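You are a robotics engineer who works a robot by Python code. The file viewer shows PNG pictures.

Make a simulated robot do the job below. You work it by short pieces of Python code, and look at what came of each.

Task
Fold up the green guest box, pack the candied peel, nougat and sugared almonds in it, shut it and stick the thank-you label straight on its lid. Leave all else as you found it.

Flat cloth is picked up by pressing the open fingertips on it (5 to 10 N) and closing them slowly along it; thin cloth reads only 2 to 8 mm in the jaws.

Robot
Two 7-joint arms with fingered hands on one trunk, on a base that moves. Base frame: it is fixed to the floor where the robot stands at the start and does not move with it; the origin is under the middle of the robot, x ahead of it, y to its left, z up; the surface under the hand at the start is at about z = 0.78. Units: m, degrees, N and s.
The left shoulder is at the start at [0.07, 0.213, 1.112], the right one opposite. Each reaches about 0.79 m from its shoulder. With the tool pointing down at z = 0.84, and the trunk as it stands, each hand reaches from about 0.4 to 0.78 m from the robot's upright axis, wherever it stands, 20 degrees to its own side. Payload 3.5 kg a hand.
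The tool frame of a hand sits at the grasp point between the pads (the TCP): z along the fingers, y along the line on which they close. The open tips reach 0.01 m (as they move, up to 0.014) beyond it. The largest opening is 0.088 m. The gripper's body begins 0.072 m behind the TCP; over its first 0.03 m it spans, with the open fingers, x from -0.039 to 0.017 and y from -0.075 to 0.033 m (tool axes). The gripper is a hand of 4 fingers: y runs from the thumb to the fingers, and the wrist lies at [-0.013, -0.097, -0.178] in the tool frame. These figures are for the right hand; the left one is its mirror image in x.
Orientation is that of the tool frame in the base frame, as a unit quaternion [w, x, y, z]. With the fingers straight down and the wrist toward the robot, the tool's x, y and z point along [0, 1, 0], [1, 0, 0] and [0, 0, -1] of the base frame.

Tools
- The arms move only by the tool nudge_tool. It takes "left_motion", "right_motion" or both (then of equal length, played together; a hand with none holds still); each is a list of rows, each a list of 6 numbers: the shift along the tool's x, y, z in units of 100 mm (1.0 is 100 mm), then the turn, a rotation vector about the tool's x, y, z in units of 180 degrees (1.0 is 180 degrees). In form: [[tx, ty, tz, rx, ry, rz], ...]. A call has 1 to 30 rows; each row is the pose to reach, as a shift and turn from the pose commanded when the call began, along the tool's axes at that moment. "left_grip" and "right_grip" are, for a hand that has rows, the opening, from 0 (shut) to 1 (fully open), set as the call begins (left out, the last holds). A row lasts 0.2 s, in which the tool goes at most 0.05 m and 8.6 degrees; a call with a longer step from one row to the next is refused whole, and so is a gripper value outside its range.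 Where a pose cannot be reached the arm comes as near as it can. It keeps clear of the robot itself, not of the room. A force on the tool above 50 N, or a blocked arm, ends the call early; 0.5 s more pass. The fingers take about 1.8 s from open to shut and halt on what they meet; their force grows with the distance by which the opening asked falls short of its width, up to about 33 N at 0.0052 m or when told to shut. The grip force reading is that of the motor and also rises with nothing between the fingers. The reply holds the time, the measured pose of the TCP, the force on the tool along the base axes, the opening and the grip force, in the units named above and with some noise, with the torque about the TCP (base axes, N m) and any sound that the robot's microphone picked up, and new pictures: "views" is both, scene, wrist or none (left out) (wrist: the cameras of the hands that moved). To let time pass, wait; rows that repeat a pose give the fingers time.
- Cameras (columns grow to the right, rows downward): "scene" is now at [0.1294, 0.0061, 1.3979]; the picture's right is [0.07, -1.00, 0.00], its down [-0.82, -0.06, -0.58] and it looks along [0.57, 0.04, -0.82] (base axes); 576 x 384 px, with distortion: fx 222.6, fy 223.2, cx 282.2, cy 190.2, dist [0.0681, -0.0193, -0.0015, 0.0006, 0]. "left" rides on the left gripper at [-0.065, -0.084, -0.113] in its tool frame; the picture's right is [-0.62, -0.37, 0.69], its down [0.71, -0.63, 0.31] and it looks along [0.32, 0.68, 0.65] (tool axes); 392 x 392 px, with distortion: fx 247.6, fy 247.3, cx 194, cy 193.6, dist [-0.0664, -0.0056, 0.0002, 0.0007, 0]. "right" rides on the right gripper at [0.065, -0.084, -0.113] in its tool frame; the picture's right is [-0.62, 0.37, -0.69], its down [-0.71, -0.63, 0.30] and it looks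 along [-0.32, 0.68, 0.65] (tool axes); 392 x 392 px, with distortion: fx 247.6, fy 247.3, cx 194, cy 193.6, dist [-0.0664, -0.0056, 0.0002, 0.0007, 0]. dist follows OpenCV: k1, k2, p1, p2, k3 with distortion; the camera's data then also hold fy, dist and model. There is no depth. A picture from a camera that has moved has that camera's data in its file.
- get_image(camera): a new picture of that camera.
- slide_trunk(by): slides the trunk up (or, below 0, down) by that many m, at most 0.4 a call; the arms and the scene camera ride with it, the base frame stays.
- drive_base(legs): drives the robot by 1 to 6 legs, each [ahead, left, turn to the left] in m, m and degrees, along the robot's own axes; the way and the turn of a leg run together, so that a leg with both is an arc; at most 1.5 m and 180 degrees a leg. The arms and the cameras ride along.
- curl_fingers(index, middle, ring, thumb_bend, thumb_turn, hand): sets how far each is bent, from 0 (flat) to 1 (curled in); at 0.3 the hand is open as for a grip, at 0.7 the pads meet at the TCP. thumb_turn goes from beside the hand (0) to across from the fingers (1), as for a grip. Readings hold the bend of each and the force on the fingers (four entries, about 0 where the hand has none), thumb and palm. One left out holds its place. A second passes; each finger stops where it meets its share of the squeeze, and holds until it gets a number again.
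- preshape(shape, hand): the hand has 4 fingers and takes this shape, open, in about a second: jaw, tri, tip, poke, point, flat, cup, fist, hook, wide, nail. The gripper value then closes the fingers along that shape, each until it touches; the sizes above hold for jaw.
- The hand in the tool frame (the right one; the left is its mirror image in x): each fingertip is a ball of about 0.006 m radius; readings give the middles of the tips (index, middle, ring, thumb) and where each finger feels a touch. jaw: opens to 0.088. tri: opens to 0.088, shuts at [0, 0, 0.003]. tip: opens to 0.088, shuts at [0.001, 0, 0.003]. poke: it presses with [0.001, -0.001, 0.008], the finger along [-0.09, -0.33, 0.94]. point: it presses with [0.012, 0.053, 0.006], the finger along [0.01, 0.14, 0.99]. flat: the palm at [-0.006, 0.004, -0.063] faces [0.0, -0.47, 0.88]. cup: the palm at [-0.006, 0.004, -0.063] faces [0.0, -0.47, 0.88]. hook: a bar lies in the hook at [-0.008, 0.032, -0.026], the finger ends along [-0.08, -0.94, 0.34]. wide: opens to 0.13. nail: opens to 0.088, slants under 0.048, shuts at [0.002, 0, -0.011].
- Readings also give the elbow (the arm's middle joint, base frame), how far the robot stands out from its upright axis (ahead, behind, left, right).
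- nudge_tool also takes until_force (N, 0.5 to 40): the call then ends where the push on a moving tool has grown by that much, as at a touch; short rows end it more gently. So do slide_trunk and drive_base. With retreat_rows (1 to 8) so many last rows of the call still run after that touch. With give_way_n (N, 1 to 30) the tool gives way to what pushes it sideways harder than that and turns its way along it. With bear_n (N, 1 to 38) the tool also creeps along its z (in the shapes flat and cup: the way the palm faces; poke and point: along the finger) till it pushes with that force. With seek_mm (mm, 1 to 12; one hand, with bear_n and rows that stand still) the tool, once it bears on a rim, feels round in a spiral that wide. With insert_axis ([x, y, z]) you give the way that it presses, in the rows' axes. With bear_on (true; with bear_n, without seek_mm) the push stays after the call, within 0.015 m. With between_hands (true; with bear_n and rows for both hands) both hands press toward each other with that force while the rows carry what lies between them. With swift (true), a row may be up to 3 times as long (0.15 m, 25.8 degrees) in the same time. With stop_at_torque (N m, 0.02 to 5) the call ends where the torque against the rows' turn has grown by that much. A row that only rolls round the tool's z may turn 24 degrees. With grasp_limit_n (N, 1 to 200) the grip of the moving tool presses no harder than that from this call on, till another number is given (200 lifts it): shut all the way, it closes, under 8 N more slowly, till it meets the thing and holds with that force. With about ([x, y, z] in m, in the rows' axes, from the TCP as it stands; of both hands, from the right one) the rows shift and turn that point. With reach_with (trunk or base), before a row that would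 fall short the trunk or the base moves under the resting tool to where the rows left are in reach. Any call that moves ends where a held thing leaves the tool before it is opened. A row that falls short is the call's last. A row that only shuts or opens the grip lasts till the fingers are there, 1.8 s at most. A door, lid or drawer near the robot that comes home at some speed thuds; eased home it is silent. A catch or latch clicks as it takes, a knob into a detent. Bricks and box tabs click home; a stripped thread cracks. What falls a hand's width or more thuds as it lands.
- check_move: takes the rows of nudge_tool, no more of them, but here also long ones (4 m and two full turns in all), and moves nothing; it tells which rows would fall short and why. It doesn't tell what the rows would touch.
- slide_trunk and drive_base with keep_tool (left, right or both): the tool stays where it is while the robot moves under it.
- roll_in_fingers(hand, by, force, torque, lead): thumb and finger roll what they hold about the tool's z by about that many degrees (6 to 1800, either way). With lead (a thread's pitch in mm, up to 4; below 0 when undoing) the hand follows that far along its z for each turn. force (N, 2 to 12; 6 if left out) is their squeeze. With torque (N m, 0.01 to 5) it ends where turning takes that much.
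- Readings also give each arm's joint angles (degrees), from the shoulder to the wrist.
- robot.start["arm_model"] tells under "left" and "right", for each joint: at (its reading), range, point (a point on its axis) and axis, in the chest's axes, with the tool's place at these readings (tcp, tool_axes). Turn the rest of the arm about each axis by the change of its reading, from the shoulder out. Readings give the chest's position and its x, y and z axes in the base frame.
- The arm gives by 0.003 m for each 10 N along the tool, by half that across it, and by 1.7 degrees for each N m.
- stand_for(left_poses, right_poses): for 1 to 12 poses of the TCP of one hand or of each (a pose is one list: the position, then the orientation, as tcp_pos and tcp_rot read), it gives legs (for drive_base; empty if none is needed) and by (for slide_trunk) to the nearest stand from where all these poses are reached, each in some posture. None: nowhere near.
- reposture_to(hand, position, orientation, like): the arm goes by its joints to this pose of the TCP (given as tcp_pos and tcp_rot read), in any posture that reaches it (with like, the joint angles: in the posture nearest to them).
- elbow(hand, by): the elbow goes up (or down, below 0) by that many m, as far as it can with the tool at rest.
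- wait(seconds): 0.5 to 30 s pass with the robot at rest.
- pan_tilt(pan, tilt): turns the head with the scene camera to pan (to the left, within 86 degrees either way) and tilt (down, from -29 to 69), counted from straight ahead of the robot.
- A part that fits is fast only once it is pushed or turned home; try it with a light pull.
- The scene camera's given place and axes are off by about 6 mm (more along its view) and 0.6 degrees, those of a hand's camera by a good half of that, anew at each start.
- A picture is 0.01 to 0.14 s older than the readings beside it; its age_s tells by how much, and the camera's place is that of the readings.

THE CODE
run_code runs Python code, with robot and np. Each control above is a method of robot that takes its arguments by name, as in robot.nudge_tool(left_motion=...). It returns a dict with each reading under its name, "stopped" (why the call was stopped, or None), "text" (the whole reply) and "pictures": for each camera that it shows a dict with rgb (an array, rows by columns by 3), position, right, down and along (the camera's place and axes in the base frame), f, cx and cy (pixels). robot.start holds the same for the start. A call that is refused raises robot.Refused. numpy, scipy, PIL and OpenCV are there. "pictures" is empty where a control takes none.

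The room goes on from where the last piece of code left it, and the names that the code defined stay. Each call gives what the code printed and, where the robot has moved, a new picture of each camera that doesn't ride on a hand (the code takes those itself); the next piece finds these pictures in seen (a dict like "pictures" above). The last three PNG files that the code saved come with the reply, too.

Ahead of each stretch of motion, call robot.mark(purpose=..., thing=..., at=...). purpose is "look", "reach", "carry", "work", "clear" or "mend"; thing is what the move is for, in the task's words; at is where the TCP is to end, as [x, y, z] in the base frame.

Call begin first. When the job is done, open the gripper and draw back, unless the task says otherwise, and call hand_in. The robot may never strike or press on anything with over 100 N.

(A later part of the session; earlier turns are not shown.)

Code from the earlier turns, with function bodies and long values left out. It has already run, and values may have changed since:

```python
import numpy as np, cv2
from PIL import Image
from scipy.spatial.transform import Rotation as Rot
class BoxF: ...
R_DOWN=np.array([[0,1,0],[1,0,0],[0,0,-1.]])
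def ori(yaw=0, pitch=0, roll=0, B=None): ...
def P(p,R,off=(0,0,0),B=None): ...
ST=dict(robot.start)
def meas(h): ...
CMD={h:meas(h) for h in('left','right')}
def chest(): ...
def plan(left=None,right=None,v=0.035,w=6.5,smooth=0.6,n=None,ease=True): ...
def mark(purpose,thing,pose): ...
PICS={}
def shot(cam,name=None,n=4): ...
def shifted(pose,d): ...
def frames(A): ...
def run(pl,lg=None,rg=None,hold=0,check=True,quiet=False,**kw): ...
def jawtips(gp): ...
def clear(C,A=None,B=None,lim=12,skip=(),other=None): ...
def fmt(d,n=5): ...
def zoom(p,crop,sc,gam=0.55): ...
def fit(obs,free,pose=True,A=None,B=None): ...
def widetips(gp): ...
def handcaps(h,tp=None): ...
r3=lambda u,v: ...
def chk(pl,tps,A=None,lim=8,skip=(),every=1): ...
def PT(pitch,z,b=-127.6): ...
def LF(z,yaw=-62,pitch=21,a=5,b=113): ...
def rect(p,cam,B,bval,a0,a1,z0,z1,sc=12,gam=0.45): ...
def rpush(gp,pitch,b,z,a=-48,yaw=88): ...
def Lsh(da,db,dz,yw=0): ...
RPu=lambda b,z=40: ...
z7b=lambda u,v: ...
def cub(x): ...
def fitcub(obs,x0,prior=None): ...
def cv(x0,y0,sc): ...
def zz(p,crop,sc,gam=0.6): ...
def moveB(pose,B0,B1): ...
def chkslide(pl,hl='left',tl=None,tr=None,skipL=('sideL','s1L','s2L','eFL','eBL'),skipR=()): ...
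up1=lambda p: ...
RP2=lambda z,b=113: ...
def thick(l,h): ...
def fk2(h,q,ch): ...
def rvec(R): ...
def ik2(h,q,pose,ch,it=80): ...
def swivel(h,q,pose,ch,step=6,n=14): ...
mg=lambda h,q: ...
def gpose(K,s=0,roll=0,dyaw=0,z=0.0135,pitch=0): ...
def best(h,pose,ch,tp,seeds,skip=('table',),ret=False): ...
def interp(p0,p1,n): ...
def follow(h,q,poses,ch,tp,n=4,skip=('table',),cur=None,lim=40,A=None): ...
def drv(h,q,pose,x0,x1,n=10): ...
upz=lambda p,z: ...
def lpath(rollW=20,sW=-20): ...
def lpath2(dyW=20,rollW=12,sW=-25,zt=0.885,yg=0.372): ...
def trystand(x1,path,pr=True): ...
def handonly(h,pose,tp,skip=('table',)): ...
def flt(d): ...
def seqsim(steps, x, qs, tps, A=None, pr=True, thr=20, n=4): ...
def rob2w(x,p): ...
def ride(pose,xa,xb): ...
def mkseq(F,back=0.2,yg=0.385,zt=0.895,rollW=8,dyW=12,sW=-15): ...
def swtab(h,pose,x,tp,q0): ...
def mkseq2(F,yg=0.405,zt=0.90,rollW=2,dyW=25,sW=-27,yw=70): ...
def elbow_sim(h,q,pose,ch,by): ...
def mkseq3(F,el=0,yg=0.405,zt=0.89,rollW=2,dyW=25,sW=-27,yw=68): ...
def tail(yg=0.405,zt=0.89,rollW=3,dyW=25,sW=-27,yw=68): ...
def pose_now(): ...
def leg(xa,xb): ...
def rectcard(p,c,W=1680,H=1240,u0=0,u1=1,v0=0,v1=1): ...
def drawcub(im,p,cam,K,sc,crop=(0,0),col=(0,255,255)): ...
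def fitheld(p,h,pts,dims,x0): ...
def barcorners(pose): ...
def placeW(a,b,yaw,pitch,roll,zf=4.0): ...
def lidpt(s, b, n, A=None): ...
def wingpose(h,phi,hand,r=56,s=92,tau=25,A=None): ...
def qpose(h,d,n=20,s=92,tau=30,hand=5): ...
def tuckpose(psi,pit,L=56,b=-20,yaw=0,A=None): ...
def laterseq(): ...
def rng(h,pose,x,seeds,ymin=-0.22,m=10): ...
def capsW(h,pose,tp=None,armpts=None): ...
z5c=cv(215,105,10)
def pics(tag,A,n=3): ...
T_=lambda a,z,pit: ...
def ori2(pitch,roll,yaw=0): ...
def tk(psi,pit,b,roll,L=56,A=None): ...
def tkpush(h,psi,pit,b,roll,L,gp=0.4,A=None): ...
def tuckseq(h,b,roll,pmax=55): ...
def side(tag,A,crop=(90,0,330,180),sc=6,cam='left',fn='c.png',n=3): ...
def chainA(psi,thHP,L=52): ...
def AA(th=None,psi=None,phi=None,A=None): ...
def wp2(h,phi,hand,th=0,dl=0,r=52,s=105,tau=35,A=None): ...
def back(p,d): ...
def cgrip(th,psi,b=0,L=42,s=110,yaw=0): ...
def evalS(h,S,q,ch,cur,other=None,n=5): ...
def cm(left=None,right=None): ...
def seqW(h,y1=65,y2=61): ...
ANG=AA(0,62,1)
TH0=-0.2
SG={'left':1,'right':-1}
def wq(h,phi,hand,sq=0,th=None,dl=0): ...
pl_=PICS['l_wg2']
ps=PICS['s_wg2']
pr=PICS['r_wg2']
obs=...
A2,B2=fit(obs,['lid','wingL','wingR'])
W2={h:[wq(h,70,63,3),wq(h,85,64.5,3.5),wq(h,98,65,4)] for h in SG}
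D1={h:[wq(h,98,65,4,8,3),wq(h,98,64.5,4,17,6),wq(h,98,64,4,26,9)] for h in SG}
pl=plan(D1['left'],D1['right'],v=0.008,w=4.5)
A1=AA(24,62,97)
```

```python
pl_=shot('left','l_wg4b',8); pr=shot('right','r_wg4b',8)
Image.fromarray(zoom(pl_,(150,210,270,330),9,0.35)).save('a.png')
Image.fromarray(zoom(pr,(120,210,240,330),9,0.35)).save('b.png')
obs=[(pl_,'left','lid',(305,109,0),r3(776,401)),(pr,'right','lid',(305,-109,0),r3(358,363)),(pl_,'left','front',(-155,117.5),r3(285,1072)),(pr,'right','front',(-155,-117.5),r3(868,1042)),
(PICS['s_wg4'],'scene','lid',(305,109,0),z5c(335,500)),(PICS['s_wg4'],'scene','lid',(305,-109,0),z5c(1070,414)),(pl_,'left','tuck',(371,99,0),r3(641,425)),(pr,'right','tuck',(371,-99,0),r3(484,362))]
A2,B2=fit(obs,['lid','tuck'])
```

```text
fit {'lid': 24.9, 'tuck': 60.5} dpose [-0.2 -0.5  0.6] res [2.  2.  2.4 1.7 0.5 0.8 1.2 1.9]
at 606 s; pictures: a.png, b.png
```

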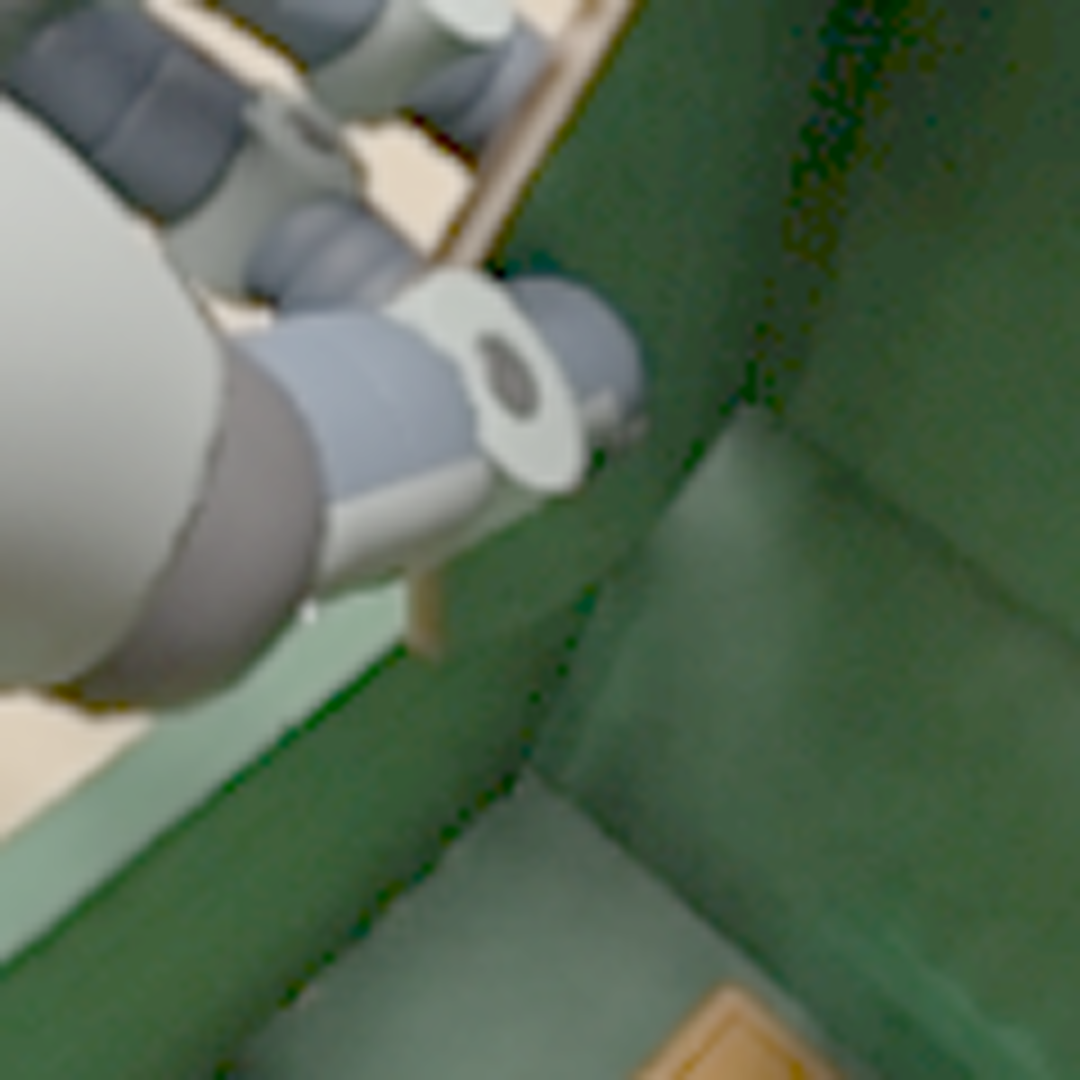

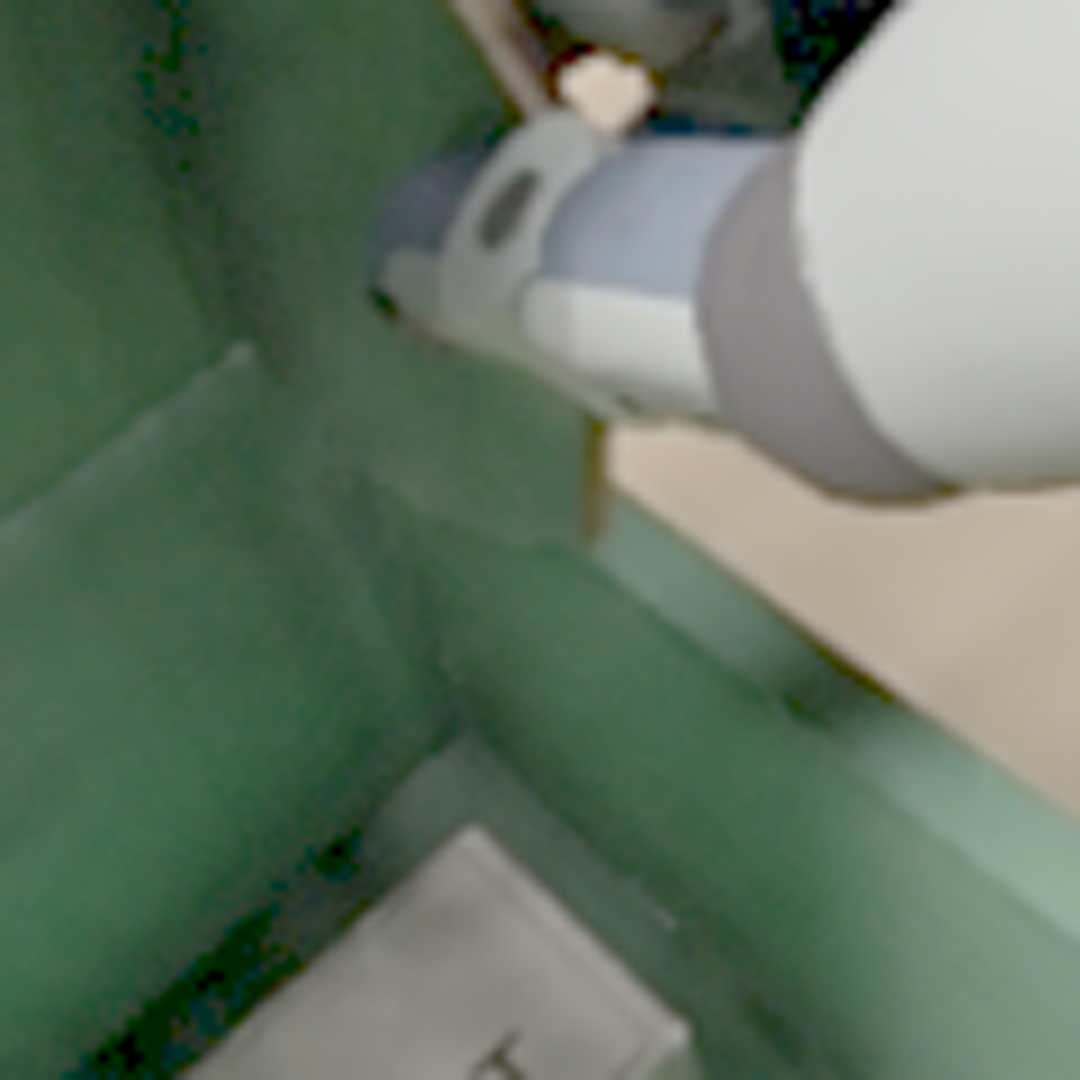

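```python
BX=BoxF(0.4673,0.1291,-1.1,0.78); ANG['tuck']=61
for thc,dl,yaw in[(47,14,61),(47,19,60),(50,18,60),(50,22,58)]:
    D2={h:[shifted(wq(h,98,63,4,36,(9+dl)/2),[0,0,SG[h]*1.]),shifted(wq(h,96,yaw,4,thc,dl),[0,0,SG[h]*1.5])] for h in SG}
    pl=plan(D2['left'],D2['right'],v=0.008,w=4.5)
    print(thc,dl,yaw,(BX.b(D2['left'][-1][0])*1000).round()); cm(pl['left'],pl['right'])
    q={h:np.array(ST[h+'_joint angles']) for h in SG}
    for h in SG:
        for p in pl[h]: q[h],e,pts=ik2(h,q[h],p,chest())
        d=flt(clear(capsW(h,upz(p,.003),jawtips(0),pts),AA(thc-4,61,95),None,20,('wingL','wingR')))
        print('  ',h,round(e,4),q[h].round(),fmt(d))
```

```text
47 14 61 [-33. 101. 118.]
every row is in reach
   left 0.0001 [ 64.   8.  84.  88.  65. 102.  58.] s1L/ring3:13 s2L/ring3:14 sideL/ring3:16 s1L/ring2:16 tuck/thenar:17
   right 0.0001 [ 91.  18.  37. 105.  75.  86. 107.] s1R/ring3:10 s2R/ring3:11 sideR/ring3:13 s1R/ring2:13 sideR/ring2:15
47 19 60 [-33. 101. 117.]
every row is in reach
   left 0.0002 [ 66.   6.  76.  86.  64. 104.  63.] s1L/ring3:12 s2L/ring3:14 sideL/ring3:15 s1L/ring2:16 sideL/ring2:17
   right 0.0001 [ 86.  20.  41. 101.  77.  95. 108.] s1R/ring3:9 s2R/ring3:11 sideR/ring3:12 s1R/ring2:13 sideR/ring2:14
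50 18 60 [-34. 101. 112.]
every row is in reach
   left 0.0001 [ 66.   6.  76.  86.  64. 103.  63.] s1L/ring3:6 s2L/ring3:8 sideL/ring3:10 s1L/ring2:10 sideL/ring2:11
   right 0.0001 [ 86.  19.  40. 101.  77.  93. 108.] s1R/ring3:4 s2R/ring3:5 sideR/ring3:7 s1R/ring2:7 sideR/ring2:8
50 22 58 [-34. 101. 111.]
every row is in reach
   left 0.0002 [ 68.   4.  70.  85.  63. 104.  68.] s1L/ring3:6 s2L/ring3:8 sideL/ring3:9 s1L/ring2:10 sideL/ring2:11
   right 0.0002 [ 84.  19.  39.  98.  78.  99. 111.] s1R/ring3:3 s2R/ring3:5 sideR/ring3:6 s1R/ring2:7 sideR/ring2:8
at 606 s; pictures: scene
```

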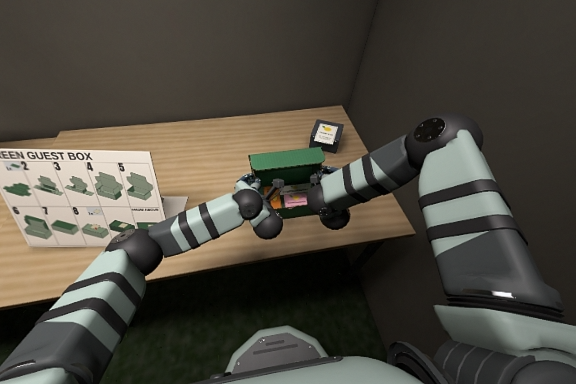

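```python
for c in handcaps('left',jawtips(0)): print(np.round(c[0]),np.round(c[1]),c[2],c[3])
```

```text
[ -9.  29. -54.] [ -7.  23. -26.] 9.5 idx1
[ -7.  23. -26.] [-6. 14. -8.] 7.5 idx2
[-6. 14. -8.] [-5.  6.  3.] 6.2 idx3
[  9.  29. -54.] [  9.  24. -26.] 9.5 mid1
[  9.  24. -26.] [ 9. 14. -8.] 7.5 mid2
[ 9. 14. -8.] [9. 6. 3.] 6.2 mid3
[ 27.  29. -54.] [ 25.  26. -27.] 9.5 ring1
[ 25.  26. -27.] [ 24.  16. -10.] 7.5 ring2
[ 24.  16. -10.] [23.  6.  0.] 6.2 ring3
[ -6.  25. -62.] [  -0.  -45. -112.] 14 palm
[ 10.  25. -62.] [  11.  -45. -112.] 14 palm
[ 25.  25. -62.] [  22.  -45. -112.] 14 palm
[ -2.  -9. -66.] [ -1. -12. -46.] 16 thenar
[ -1. -12. -46.] [ -1. -14. -33.] 12 th1
[ -1. -14. -33.] [ -0. -11.  -9.] 9 th2
[ -0. -11.  -9.] [-0. -7.  3.] 6.3 th3
[  13.  -62. -132.] [  13.  -66. -137.] 34 ring_
[  13.  -90. -169.] [  13.  -97. -178.] 45 wrist
[ -68.  -91. -120.] [ -68.  -92. -120.] 19 cam
[ -10.  -70. -138.] [ -66.  -97. -130.] 10 brk
at 606 s; pictures: none, as the robot has not moved
```

```python
def AB(th,psi,phi=90,back=89.):
    A=dict(ANG); A['back']=back; return AA(th,psi,phi,A)
def cgrip(th,psi,b=0,L=42,s=110,yaw=0,roll=0):
    A=AB(th,psi); p=np.radians(psi); o=7.5
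    T=lidpt(149+L*np.cos(p)+o*np.sin(p),b,L*np.sin(p)-o*np.cos(p),A); F=lidpt(s,b,-o,A)
    d=F-T; pit=np.degrees(np.arctan2(d[2],d[0])); sp=np.linalg.norm(d); gp=(sp-12)/130; tp=widetips(gp)
    return P(T,ori2(pit,roll,yaw),tp[3]),gp,pit
ch=chest()
qR=np.array([110,30,20,100,0,40,10.]); CX={}
for th,psi in[(46,68),(58,70),(58,105),(70,105)]:
    p,gp,pit=cgrip(th,psi,0); fam=swivel('right',qR,p,ch,10,20); best=max(fam,key=lambda x:mg('right',x[0])); qR=best[0]
    CX[(th,psi)]=capsW('right',p,widetips(gp),best[1]); print(th,psi,round(gp,2),round(pit),qR.round(),round(mg('right',qR)),best[1][3].round(2),fmt(clear(CX[(th,psi)],AB(th,psi),None,14),8))
def brace(yaw,pit,roll,b0,z=68,th=58):
    R=ori(yaw,pit,roll); a=88.
    for _ in range(4):
        p=P([a,b0,z],R,(0,-7,3)); d=clear(capsW('left',p,jawtips(0)),AB(th,70),None,40); d={k:v for k,v in d.items() if k[1][:2]=='th' and k[1]!='thenar' and k[0] in('back','lid')}
        a-=min(d.values())
    return P([a,b0,z],R,(0,-7,3)),a
for yaw in(0,-20,-35):
  for pit in(0,12):
    for roll in(-20,-35):
        p,a=brace(yaw,pit,roll,45); fam=swivel('left',[95,35,55,70,0,20,0],p,ch,10,16)
        if not fam: print(yaw,pit,roll,'unreach'); continue
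        q,pts=max(fam,key=lambda x:mg('left',x[0])); C=capsW('left',p,jawtips(0),pts)
        d=clear(C,AB(58,70),None,25,(),CX[(58,105)]); d={k:v for k,v in d.items() if k[1] not in('th2','th3') and k[1][-1] not in '23'}
        print(yaw,pit,roll,'a',round(a),'dist',round(np.linalg.norm(pts[5]-pts[1]),3),q.round().astype(int),fmt(d,5))
```

```text
46 68 0.49 -9 [119.  15.  48.  94.  48.   2. -13.] 36 [ 0.21 -0.03  1.31] tuck/th3:-0 lid/mid3:-0 lid/idx3:-0 lid/ring3:2 tuck/th2:8 lid/mid2:11 lid/idx2:11 lid/ring2:14
58 70 0.48 4 [117.  17.  45. 108.  45.  27.  -5.] 36 [ 0.21 -0.04  1.3 ] tuck/th3:-0 lid/mid3:-0 lid/idx3:-0 lid/ring3:2 tuck/th2:8 lid/mid2:11 lid/idx2:11 lid/ring2:14
58 105 0.38 23 [ 97.  28.  61. 113.  49.  62. -18.] 31 [ 0.21 -0.09  1.21] tuck/th3:-0 lid/idx3:-0 lid/mid3:0 lid/ring3:2 tuck/th2:6 lid/idx2:10 lid/mid2:10 lid/ring2:12
70 105 0.38 35 [ 99.  14.  42. 112.  46.  79.   2.] 32 [ 0.24 -0.03  1.22] tuck/th3:-0 lid/idx3:-0 lid/mid3:0 lid/ring3:2 tuck/th2:6 lid/idx2:10 lid/mid2:10 front/th3:11
0 0 -20 a 93 dist 0.58 [ 82 -12  55  25  28  -7 -26] lid/th1:9 back/th1:11 other idx1/cam:13 lid/thenar:17 back/thenar:20
0 0 -35 a 94 dist 0.576 [ 72   0  88  32  25   1 -50] lid/th1:6 back/th1:7 lid/thenar:12 back/thenar:14 other idx1/cam:37
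0 12 -20 a 97 dist 0.562 [ 68   2  97  45  21  31 -66] other idx1/cam:-15 lid/th1:6 lid/fore1:7 lid/wrist:7 tuck/fore1:8
0 12 -35 a 98 dist 0.559 [ 68   7  89  49  12  19 -52] lid/ring_:2 wingL/ring_:3 lid/th1:3 lid/wrist:3 wingL/wrist:3
-20 0 -20 unreach
-20 0 -35 unreach
-20 12 -20 a 95 dist 0.574 [ 72   1  91  36  23   4 -74] lid/th1:7 back/th1:9 lid/thenar:14 back/thenar:17 other idx1/cam:19
-20 12 -35 a 94 dist 0.583 [ 72   2  76  30  10 -14 -52] lid/th1:4 back/th1:5 lid/thenar:11 back/thenar:12
-35 0 -20 unreach
-35 0 -35 unreach
-35 12 -20 unreach
-35 12 -35 unreach
at 606 s; pictures: none, as the robot has not moved
```

```python
thc,dl,yaw=49,17,60
D2={h:[shifted(wq(h,98,63,4,37,(9+dl)/2),[0,0,SG[h]*1.]),shifted(wq(h,96,yaw,4,thc,dl),[0,0,SG[h]*1.5])] for h in SG}
pl=plan(D2['left'],D2['right'],v=0.008,w=4.5)
mark('work','green guest box: lower the lid',D2['right'][-1])
r=run(pl)
A1=AB(45,61,95,88); pics('wg5',A1); print(ST['left_ft_torque'],ST['right_ft_torque'])
```

```text
t 607.9 stopped: None
  !! ['stops so far: 1']
  left tcp [-32.6 103.2 116. ] err [1.3 2.3 2.5] F [-1.9  5.5  1. ] mF None w 0.0023 ff [13.5, 2.0, 0.1, 0.1, 10.9, 0.0] q [ 66.   7.  78.  88.  60. 104.  58.] elb [0.23 0.46 1.06]
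     tips [[-23.6, 108.2, 121.8], [-30.9, 108.9, 107.8], [-38.0, 110.4, 94.5], [-34.0, 96.5, 114.3]] touch [[-20.2, 106.5, 122.6], [-25.2, 103.0, 108.3], None, [-43.5, 99.5, 117.4]]
  right tcp [ -31.2 -104.2  114.1] err [ 2.7 -3.3  3.6] F [ 0.1 -5.9  2.2] mF None w 0.0 ff [16.7, 1.2, 0.0, 0.0, 14.2, 0.1] q [ 90.  21.  39. 104.  70.  92. 101.] elb [ 0.23 -0.06  1.16]
     tips [[-21.4, -106.9, 122.6], [-29.8, -109.5, 105.4], [-35.2, -116.2, 93.5], [-30.9, -97.9, 112.2]] touch [[-20.4, -104.5, 121.8], [-25.0, -103.8, 106.8], None, [-41.9, -99.0, 115.3]]
[-0.02, -0.04, 0.32] [0.05, -0.14, -0.35]
at 608 s; pictures: scene, a.png, b.png, c.png
```

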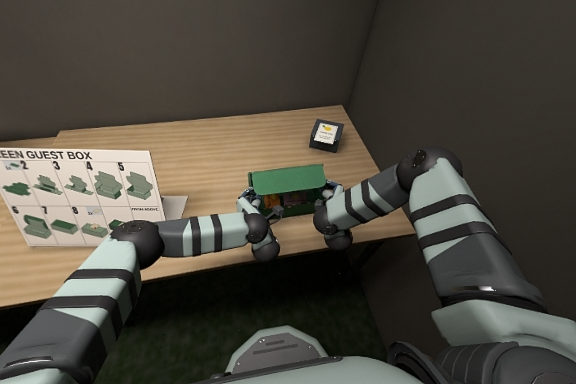

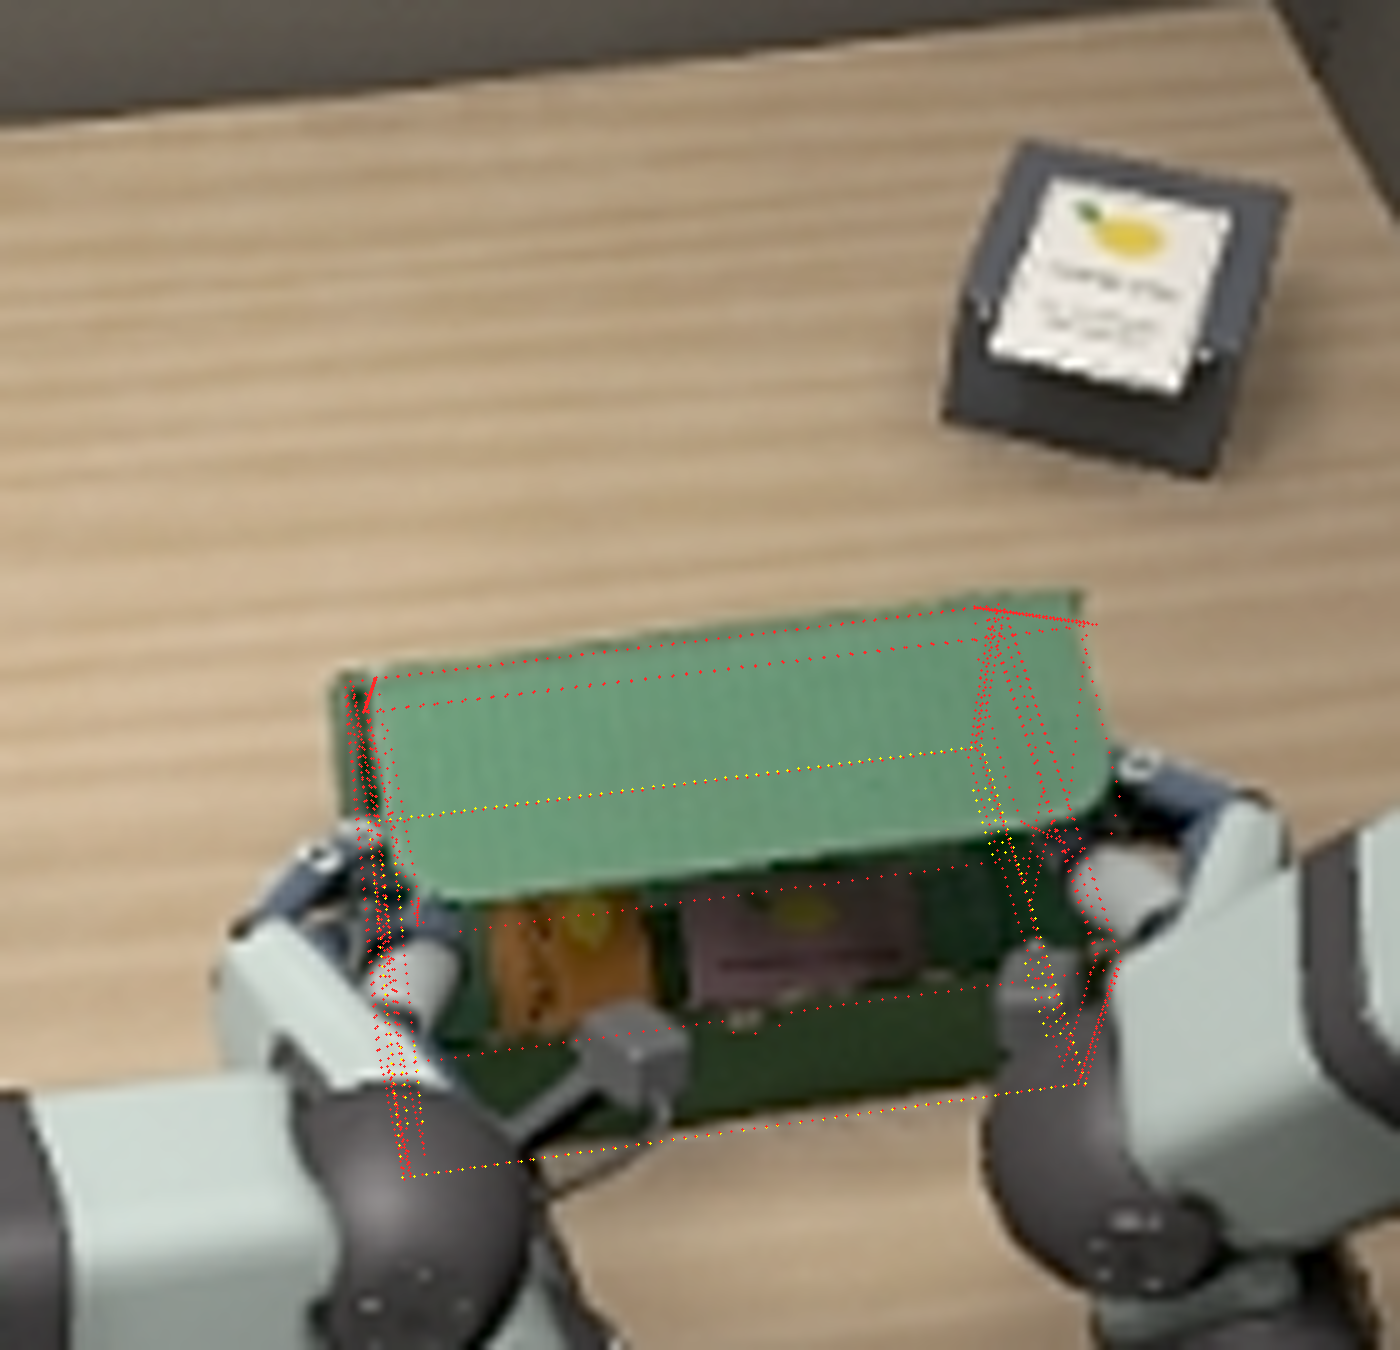

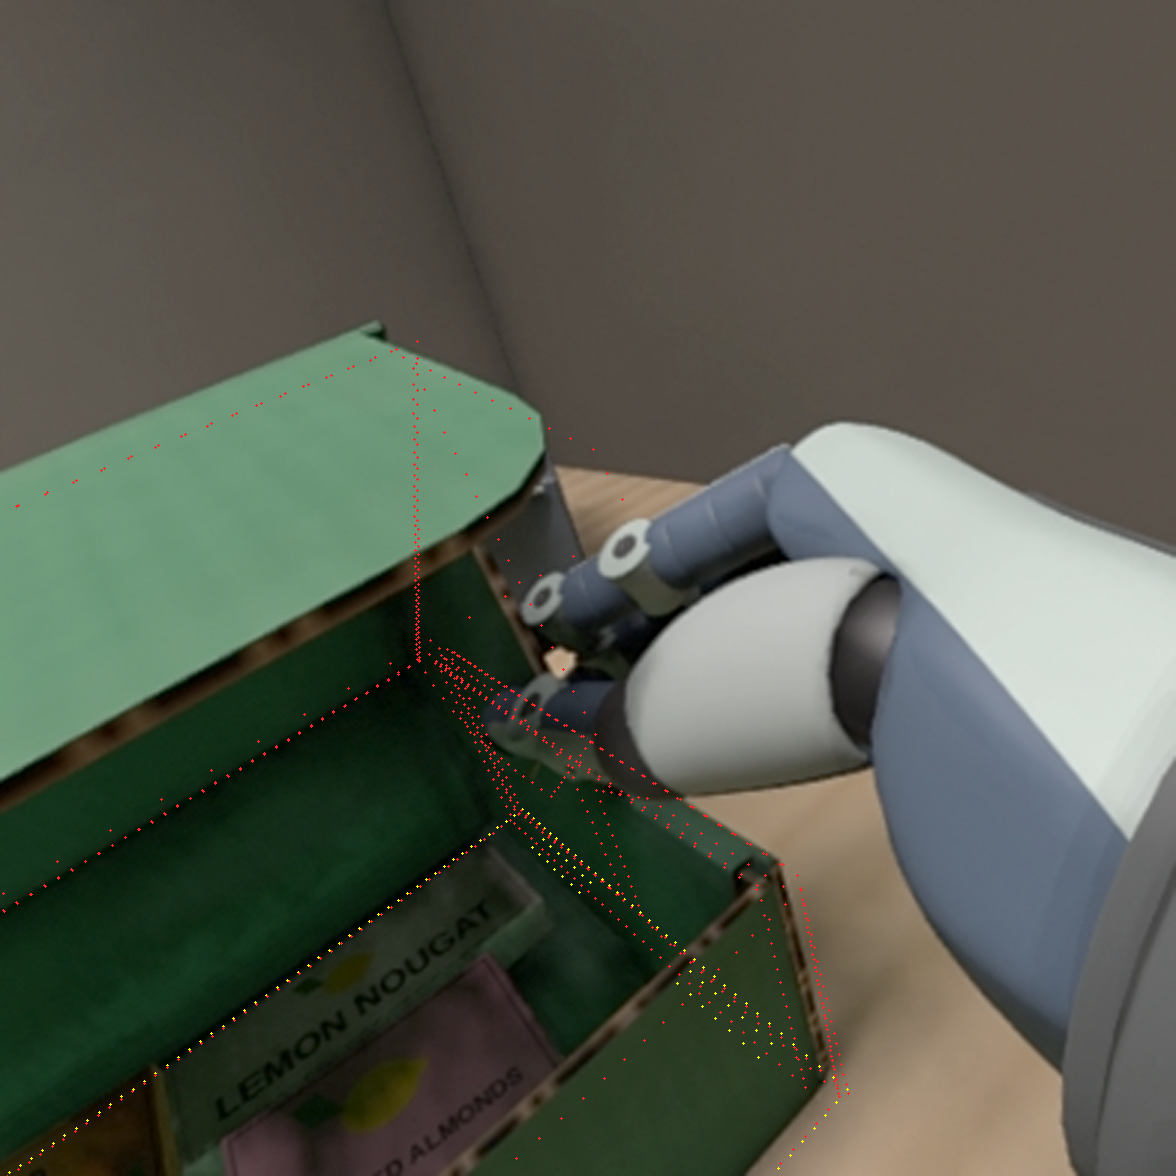

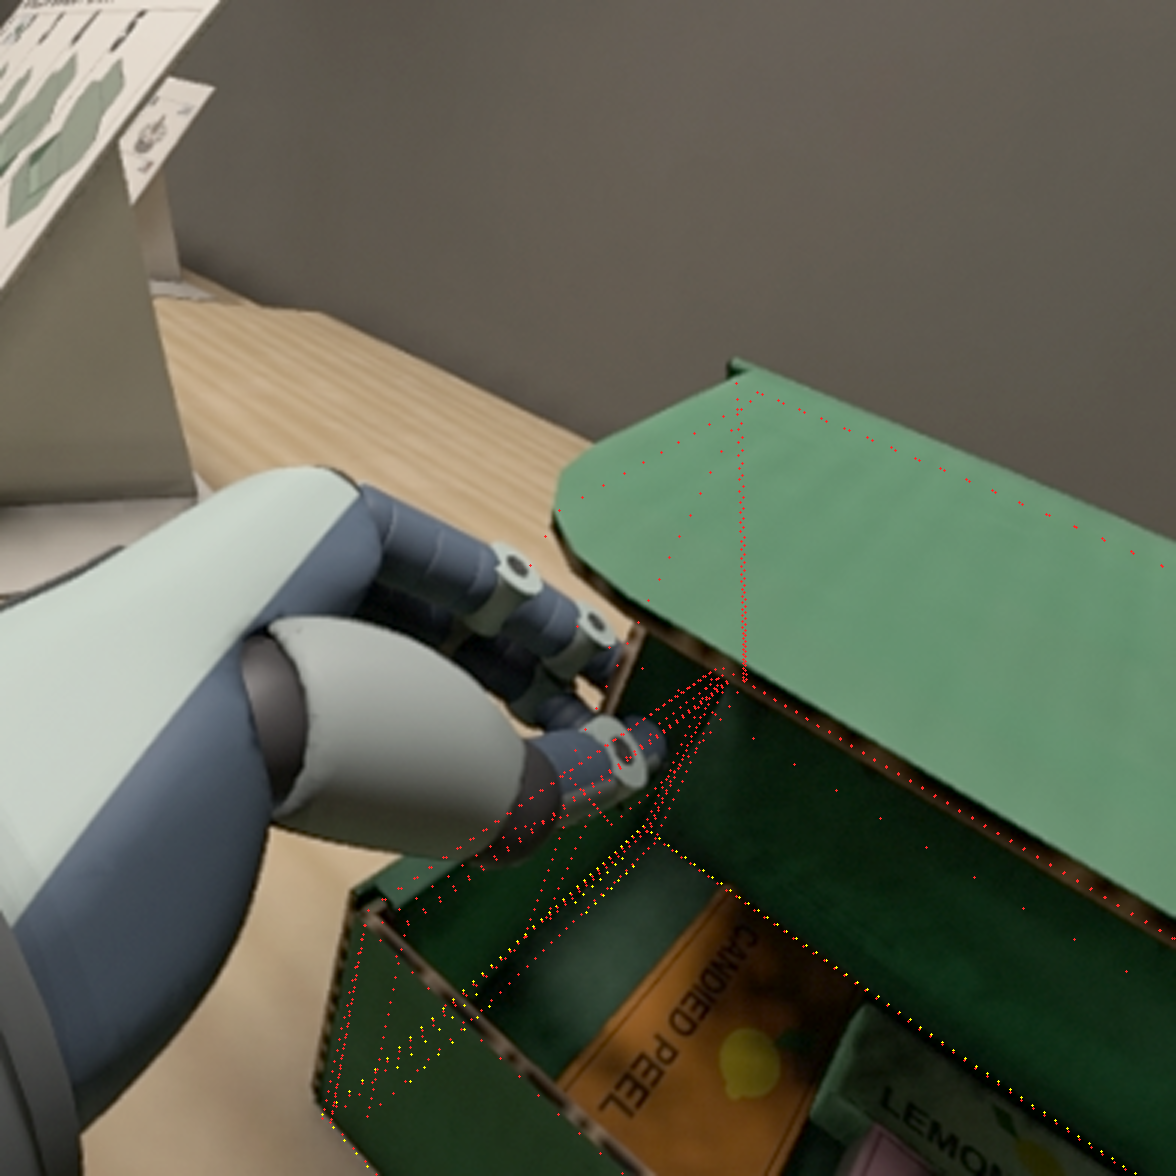

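```python
pl_=PICS['l_wg5']; ps=PICS['s_wg5']; pr=PICS['r_wg5']
obs=[(pl_,'left','lid',(305,109,0),r3(735,359)),(pr,'right','lid',(305,-109,0),r3(378,322)),(pl_,'left','front',(-155,117.5),r3(368,911)),(pr,'right','front',(-155,-117.5),r3(774,872)),
(pl_,'left','base',(-77,118,0),r3(315,1095)),(pr,'right','base',(-77,-118,0),r3(826,1082)),
(ps,'scene','lid',(305,109,0),z5c(357,676)),(ps,'scene','lid',(305,-109,0),z5c(1084,592)),(pl_,'left','tuck',(371,99,0),r3(553,510)),(pr,'right','tuck',(371,-99,0),r3(544,448)),(pl_,'left','tuck',(360,104,0),r3(561,472)),(pr,'right','tuck',(360,-104,0),r3(541,415))]
ANG=AB(44,61,95,88)
A2,B2=fit(obs,['lid','tuck','front','back'])
print(lidpt(149,0,0,A2), (BX.b(B2.w(lidpt(149,0,0,A2)/1000))*1000).round(1))
Image.fromarray(zoom(shot('right','r_wg5b',8),(130,200,260,320),9,0.35)).save('b.png')
Image.fromarray(zoom(shot('left','l_wg5b',8),(120,215,250,335),9,0.35)).save('a.png')
```

```text
fit {'lid': 45.2, 'tuck': 61.4, 'front': 87.6, 'back': 88.4} dpose [3.9 3.6 1.1] res [1.9 2.4 0.9 2.6 5.9 3.2 1.5 0.5 1.9 4.6 3.8 2. ]
[-23.61828542   0.         188.30903458] [-19.7   3.2 188.3]
at 608 s; pictures: b.png, a.png
```

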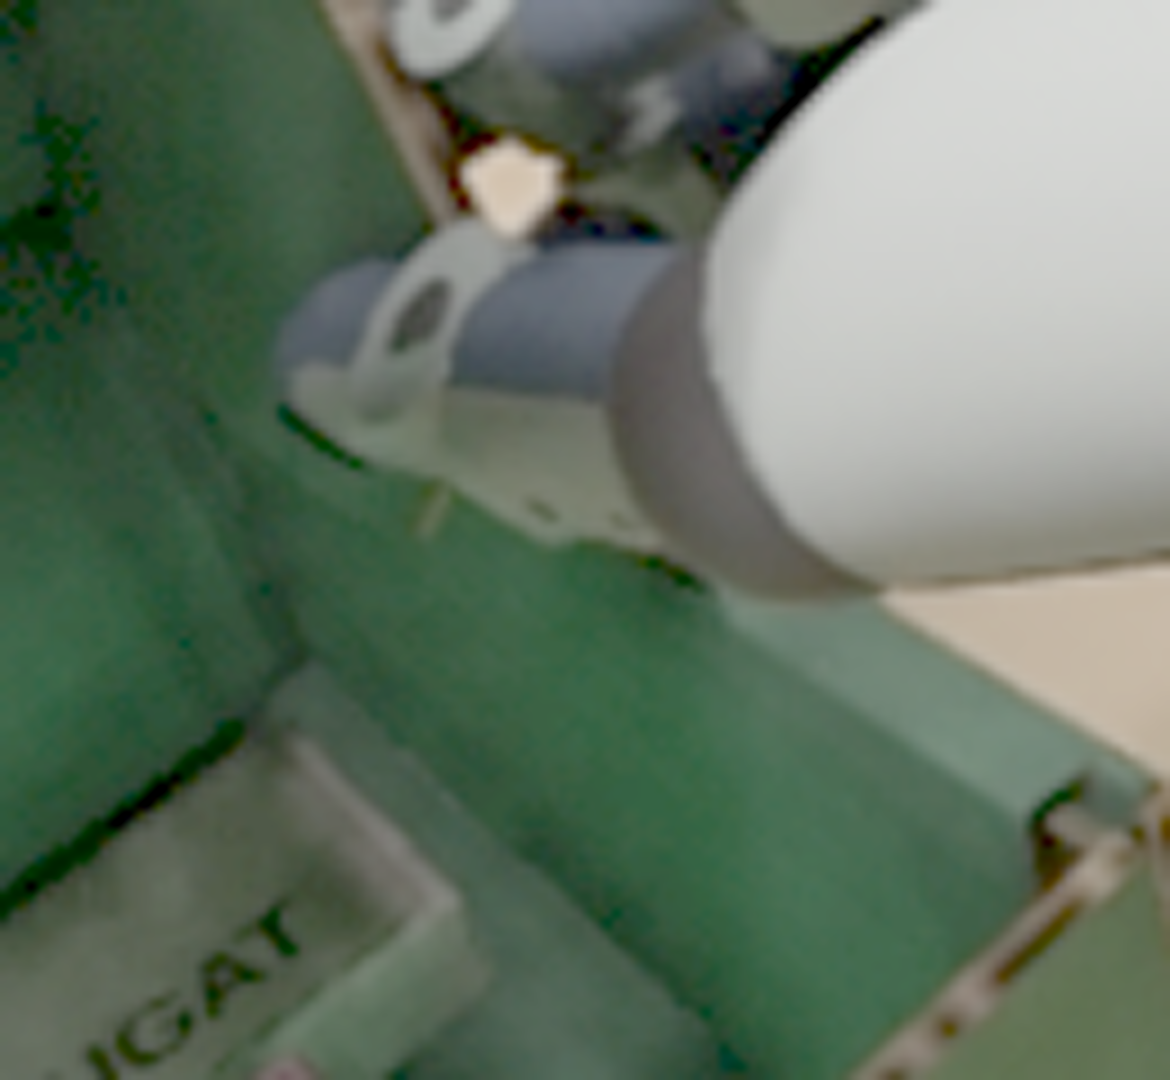

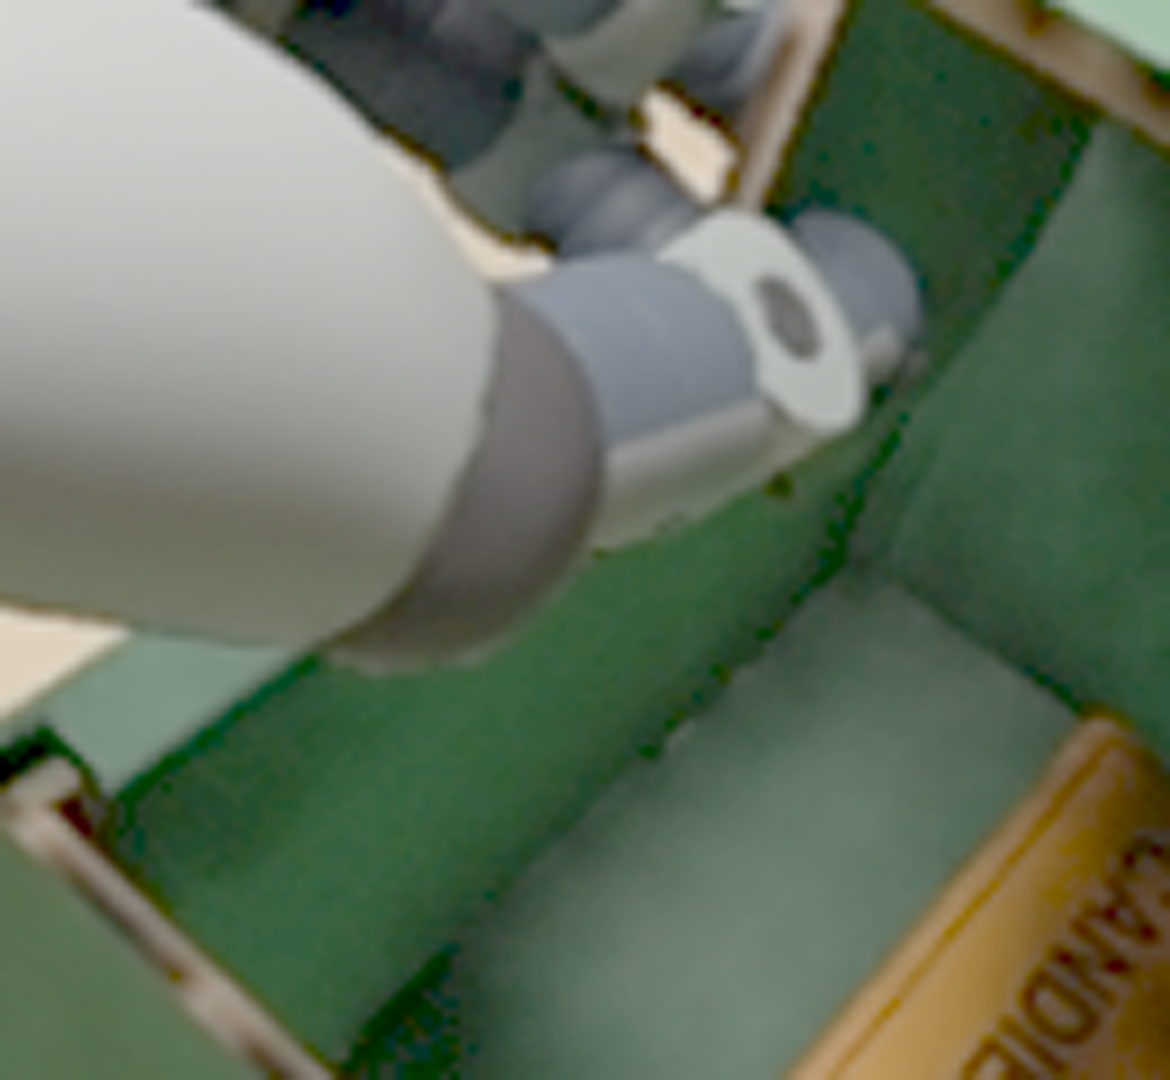

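```python
Bprev=BX; BX=B2; ANG=AB(43.6,61.4,90,88.5); ANG['front']=87.6
def cg(th,psi,b=15,L=42,gp=0.45,dn=0):
    A=AB(th,psi); p=np.radians(psi); o=7.5; tp=widetips(gp); sp=tp[0,1]-tp[3,1]
    T=lidpt(149+L*np.cos(p)+o*np.sin(p),b,L*np.sin(p)-o*np.cos(p),A)
    ss=np.arange(60,149,0.25); Fs=np.array([lidpt(s,b,-o+dn,A) for s in ss[[0,-1]]]); Fs=Fs[0]+(Fs[1]-Fs[0])*((ss-ss[0])/(ss[-1]-ss[0]))[:,None]
    i=np.abs(np.linalg.norm(Fs-T,axis=1)-sp).argmin(); d=Fs[i]-T; pit=np.degrees(np.arctan2(d[2],d[0]))
    cg.info=(round(ss[i]),round(pit))
    return P(T,ori2(pit,0),tp[3])
for th,psi in[(43.6,61.4),(44.5,70),(58,72),(60,90),(60,106),(70,104)]:
    p=cg(th,psi); print(th,psi,cg.info,(BX.b(p[0])*1000).round(),fmt(clear(capsW('right',p,widetips(.45)),AB(th,psi),None,16),12))
relax={h:shifted(CMD[h],[1,SG[h]*7.0,0.5]) for h in SG}
Rw=relax['right'][1]
def slerpR(R0,R1,f): return Rot.from_rotvec(Rot.from_matrix(R1@R0.T).as_rotvec()*f).as_matrix()@R0
C0=cg(43.6,61.4); Cpre=back(C0,22)
x0=BX.b(relax['right'][0])*1000; print(x0.round())
RW=[P(x0+[-42,-6,5],Rw),P(x0+[-55,-60,30],slerpR(Rw,C0[1],.15)),P([-70,-150,215],slerpR(Rw,C0[1],.45)),P([-45,-60,235],slerpR(Rw,C0[1],.8)),back(C0,38),Cpre]
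sv=dict(CMD); CMD.update(relax)
plR=plan(right=RW,v=0.028,w=7); print(len(plR['right']))
chk(plR,{'right':lambda i:widetips(.2 if i<9 else .45),'left':jawtips(0)},ANG,lim=16)
CMD.update(sv)
cm([relax['left']]*(1+len(plR['right'])),[relax['right']]+plR['right'])
```

```text
43.6 61.4 (118, -11) [-32.  15. 181.] tuck/th3:-0 lid/mid3:-0 lid/idx3:-0 lid/ring3:2 tuck/th2:9 lid/mid2:12 lid/idx2:12 lid/ring2:14
44.5 70 (116, -6) [-32.  15. 175.] tuck/th3:-0 lid/mid3:-0 lid/idx3:-0 lid/ring3:2 tuck/th2:8 lid/mid2:11 lid/idx2:11 lid/ring2:14
58 72 (115, 8) [-50.  15. 146.] tuck/th3:-0 lid/mid3:-0 lid/idx3:-0 lid/ring3:2 tuck/th2:8 lid/mid2:11 lid/idx2:11 lid/ring2:14
60 90 (106, 15) [-45.  15. 134.] tuck/th3:-0 lid/idx3:-0 lid/mid3:-0 lid/ring3:2 tuck/th2:6 lid/mid2:11 lid/idx2:11 lid/ring2:13 tuck/thenar:15 tuck/th1:15
60 106 (95, 15) [-35.  15. 128.] tuck/th3:-0 lid/idx3:-0 lid/mid3:-0 lid/ring3:2 tuck/th2:3 tuck/thenar:4 lid/thenar:5 tuck/th1:6 lid/th1:7 lid/th2:10 lid/mid2:11 lid/idx2:11
70 104 (96, 25) [-43.  15. 108.] tuck/th3:-0 lid/idx3:-0 lid/mid3:-0 lid/ring3:2 tuck/th2:3 tuck/thenar:5 front/th3:6 lid/thenar:6 tuck/th1:7 lid/th1:9 lid/mid2:11 lid/idx2:11
[ -39. -111.  111.]
17
0  r e0.000 mg13 y-0.076 | r: wingR/idx3:10 wingR/th3:11 wingR/th2:13 wingR/mid3:15
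1  r e0.000 mg13 y-0.108 | r: 
2  r e0.000 mg10 y-0.093 | r: 
3  r e0.000 mg8 y-0.038 | r: 
4  r e0.000 mg8 y-0.051 | r: 
5  r e0.009 mg0 y-0.059 | r: 
6  r e0.029 mg0 y-0.075 | r: 
7  r e0.051 mg0 y-0.091 | r: 
8  r e0.078 mg0 y-0.103 | r: 
9  r e0.111 mg0 y-0.113 | r: 
10  r e0.146 mg0 y-0.123 | r: 
11  r e0.197 mg0 y-0.126 | r: 
12  r e0.074 mg0 y-0.040 | r: 
13  r e0.090 mg0 y-0.030 | r: 
14  r e0.107 mg0 y-0.019 | r: 
15  r e0.120 mg0 y-0.009 | r: 
16  r e0.123 mg0 y-0.009 | r: 
right hand would fall short: row 10 (row 10: the arm would meet the robot's body; short by 0.005 m and 2.0 degrees; another posture of the arm reaches the last pose; with reach_with the robot looks for a place from which the rows are in reach)
at 608 s; pictures: scene
```

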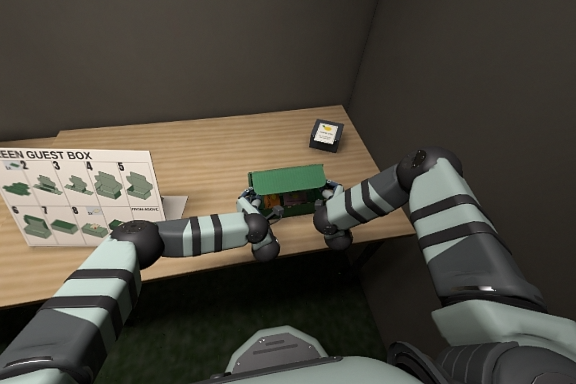

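```python
ch=chest(); q=np.array(ST['right_joint angles']); cur=CMD['right']
Ra=Rot.from_rotvec(BX.R@np.array([0,1,0])*np.radians(8)).as_matrix()@Rw
p1=P(x0+[-40,-6,5],Ra)
Rb=ori(-48,0,55); p2=P(x0+[-42,-65,22],Rb)
for p in interp(cur,p1,5)+interp(p1,p2,6): q,e,pts=ik2('right',q,p,ch)
print(q.round(),e); qa=q.copy()
fam=swivel('right',[119,15,48,94,48,2,-13],back(C0,45),ch,8,16); fam.sort(key=lambda x:x[0][2])
for qq,pp in fam[::3]: print(qq.round(),pp[3].round(2))
qb=min(fam,key=lambda x:abs(x[0][2]-25))[0]; print('target',qb.round())
for s in np.linspace(0,1,8):
    p,R,pts,_=fk2('right',qa+(qb-qa)*s,ch); print((BX.b(p)*1000).round(),Rot.from_matrix(BX.R.T@R@R_DOWN.T).as_euler('ZXY',degrees=True).round(),pts[3].round(2),pts[5].round(2),fmt(clear(capsW('right',(p,R),widetips(.3),pts),ANG,None,25),4))
```

```text
[ 90. -23. -62. 117. -73.  75.  58.] 5.0398673165553716e-05
[139. -23.  -5.  91. -15. -20.  23.] [0.15 0.14 1.37]
[138. -13.   9.  91.   3. -21.  12.] [0.16 0.1  1.38]
[133.   0.  28.  90.  27. -18.  -2.] [0.18 0.04 1.37]
[123.  12.  50.  86.  51. -10. -16.] [ 0.2  -0.01  1.33]
[110.  18.  75.  81.  71.   3. -28.] [ 0.22 -0.04  1.28]
[ 99.  19.  94.  77.  84.  15. -35.] [ 0.23 -0.04  1.23]
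target [133.   0.  28.  90.  27. -18.  -2.]
[ -81. -176.  133.] [-48.  55.  -0.] [0.23 0.12 1.17] [ 0.21 -0.07  1.  ] 
[ -87. -152.   84.] [-40.  43.   2.] [0.23 0.1  1.2 ] [ 0.23 -0.06  0.99] front/th3:23 eFR/th3:24 sideR/th3:25
[ -85. -125.   53.] [-30.  32.   3.] [0.23 0.09 1.23] [ 0.26 -0.04  0.98] sideR/idx3:4 eFR/idx3:7 sideR/idx2:11 s2R/idx3:13
[-74. -96.  43.] [-21.  23.   4.] [0.23 0.08 1.25] [ 0.29 -0.01  0.99] s1R/idx1:-10 s2R/idx1:-10 eFR/mid2:-8 sideR/mid2:-8
[-54. -67.  55.] [-14.  15.   5.] [0.22 0.07 1.28] [0.32 0.03 1.01] wingR/palm:-13 front/th2:-9 wingR/ring1:-8 tuck/palm:-8
[-34. -39.  92.] [-8.  8.  6.] [0.21 0.06 1.31] [0.35 0.07 1.05] tuck/palm:-14 lid/palm:-4 lid/idx1:4 lid/mid1:7
[-20. -12. 150.] [-3.  3.  8.] [0.2  0.05 1.34] [0.38 0.1  1.12] tuck/th1:-11 tuck/th2:-9 lid/mid2:-7 lid/idx3:-6
[-23.  15. 225.] [-0.  0. 11.] [0.18 0.04 1.37] [0.39 0.14 1.2 ]
at 608 s; pictures: none, as the robot has not moved
```

```python
q0=np.array(ST['right_joint angles']); qb=np.array([123,14,48,88,48,-8,-14.])
for s in np.linspace(0,1,8):
    p,R,pts,_=fk2('right',q0+(qb-q0)*s,ch); print((BX.b(p)*1000).round(),Rot.from_matrix(BX.R.T@R@R_DOWN.T).as_euler('ZXY',degrees=True).round(),pts[3].round(2),pts[5].round(2))
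def track(h,q,poses,cur,ch,sub=6):
    out=[]
    for p1 in poses:
        for p in interp(cur,p1,sub): q,e,pts=ik2(h,q,p,ch,25)
        cur=p1; out.append((q.copy(),e,pts))
    return out
def eul(R): return Rot.from_matrix(BX.R.T@R@R_DOWN.T).as_euler('ZXY',degrees=True).round()*[1,1,-1]
print(eul(Rw))
```

```text
[ -41. -106.  115.] [-40.  69. -24.] [ 0.22 -0.07  1.16] [0.23 0.04 0.93]
[ -17. -117.  113.] [-44.  55. -24.] [ 0.23 -0.06  1.19] [0.26 0.05 0.95]
[  -2. -118.  113.] [-47.  42. -21.] [ 0.23 -0.05  1.21] [0.29 0.06 0.98]
[   7. -108.  118.] [-46.  29. -16.] [ 0.23 -0.05  1.23] [0.32 0.07 1.02]
[  9. -88. 130.] [-42.  18. -10.] [ 0.22 -0.04  1.26] [0.34 0.08 1.06]
[  5. -61. 149.] [-32.  10.  -3.] [ 0.22 -0.04  1.28] [0.36 0.09 1.1 ]
[ -5. -30. 178.] [-19.   4.   4.] [ 0.21 -0.03  1.31] [0.38 0.11 1.14]
[-21.   2. 215.] [-2.  2. 10.] [ 0.2  -0.03  1.33] [0.39 0.12 1.19]
[-40.  68.  23.]
at 608 s; pictures: none, as the robot has not moved
```

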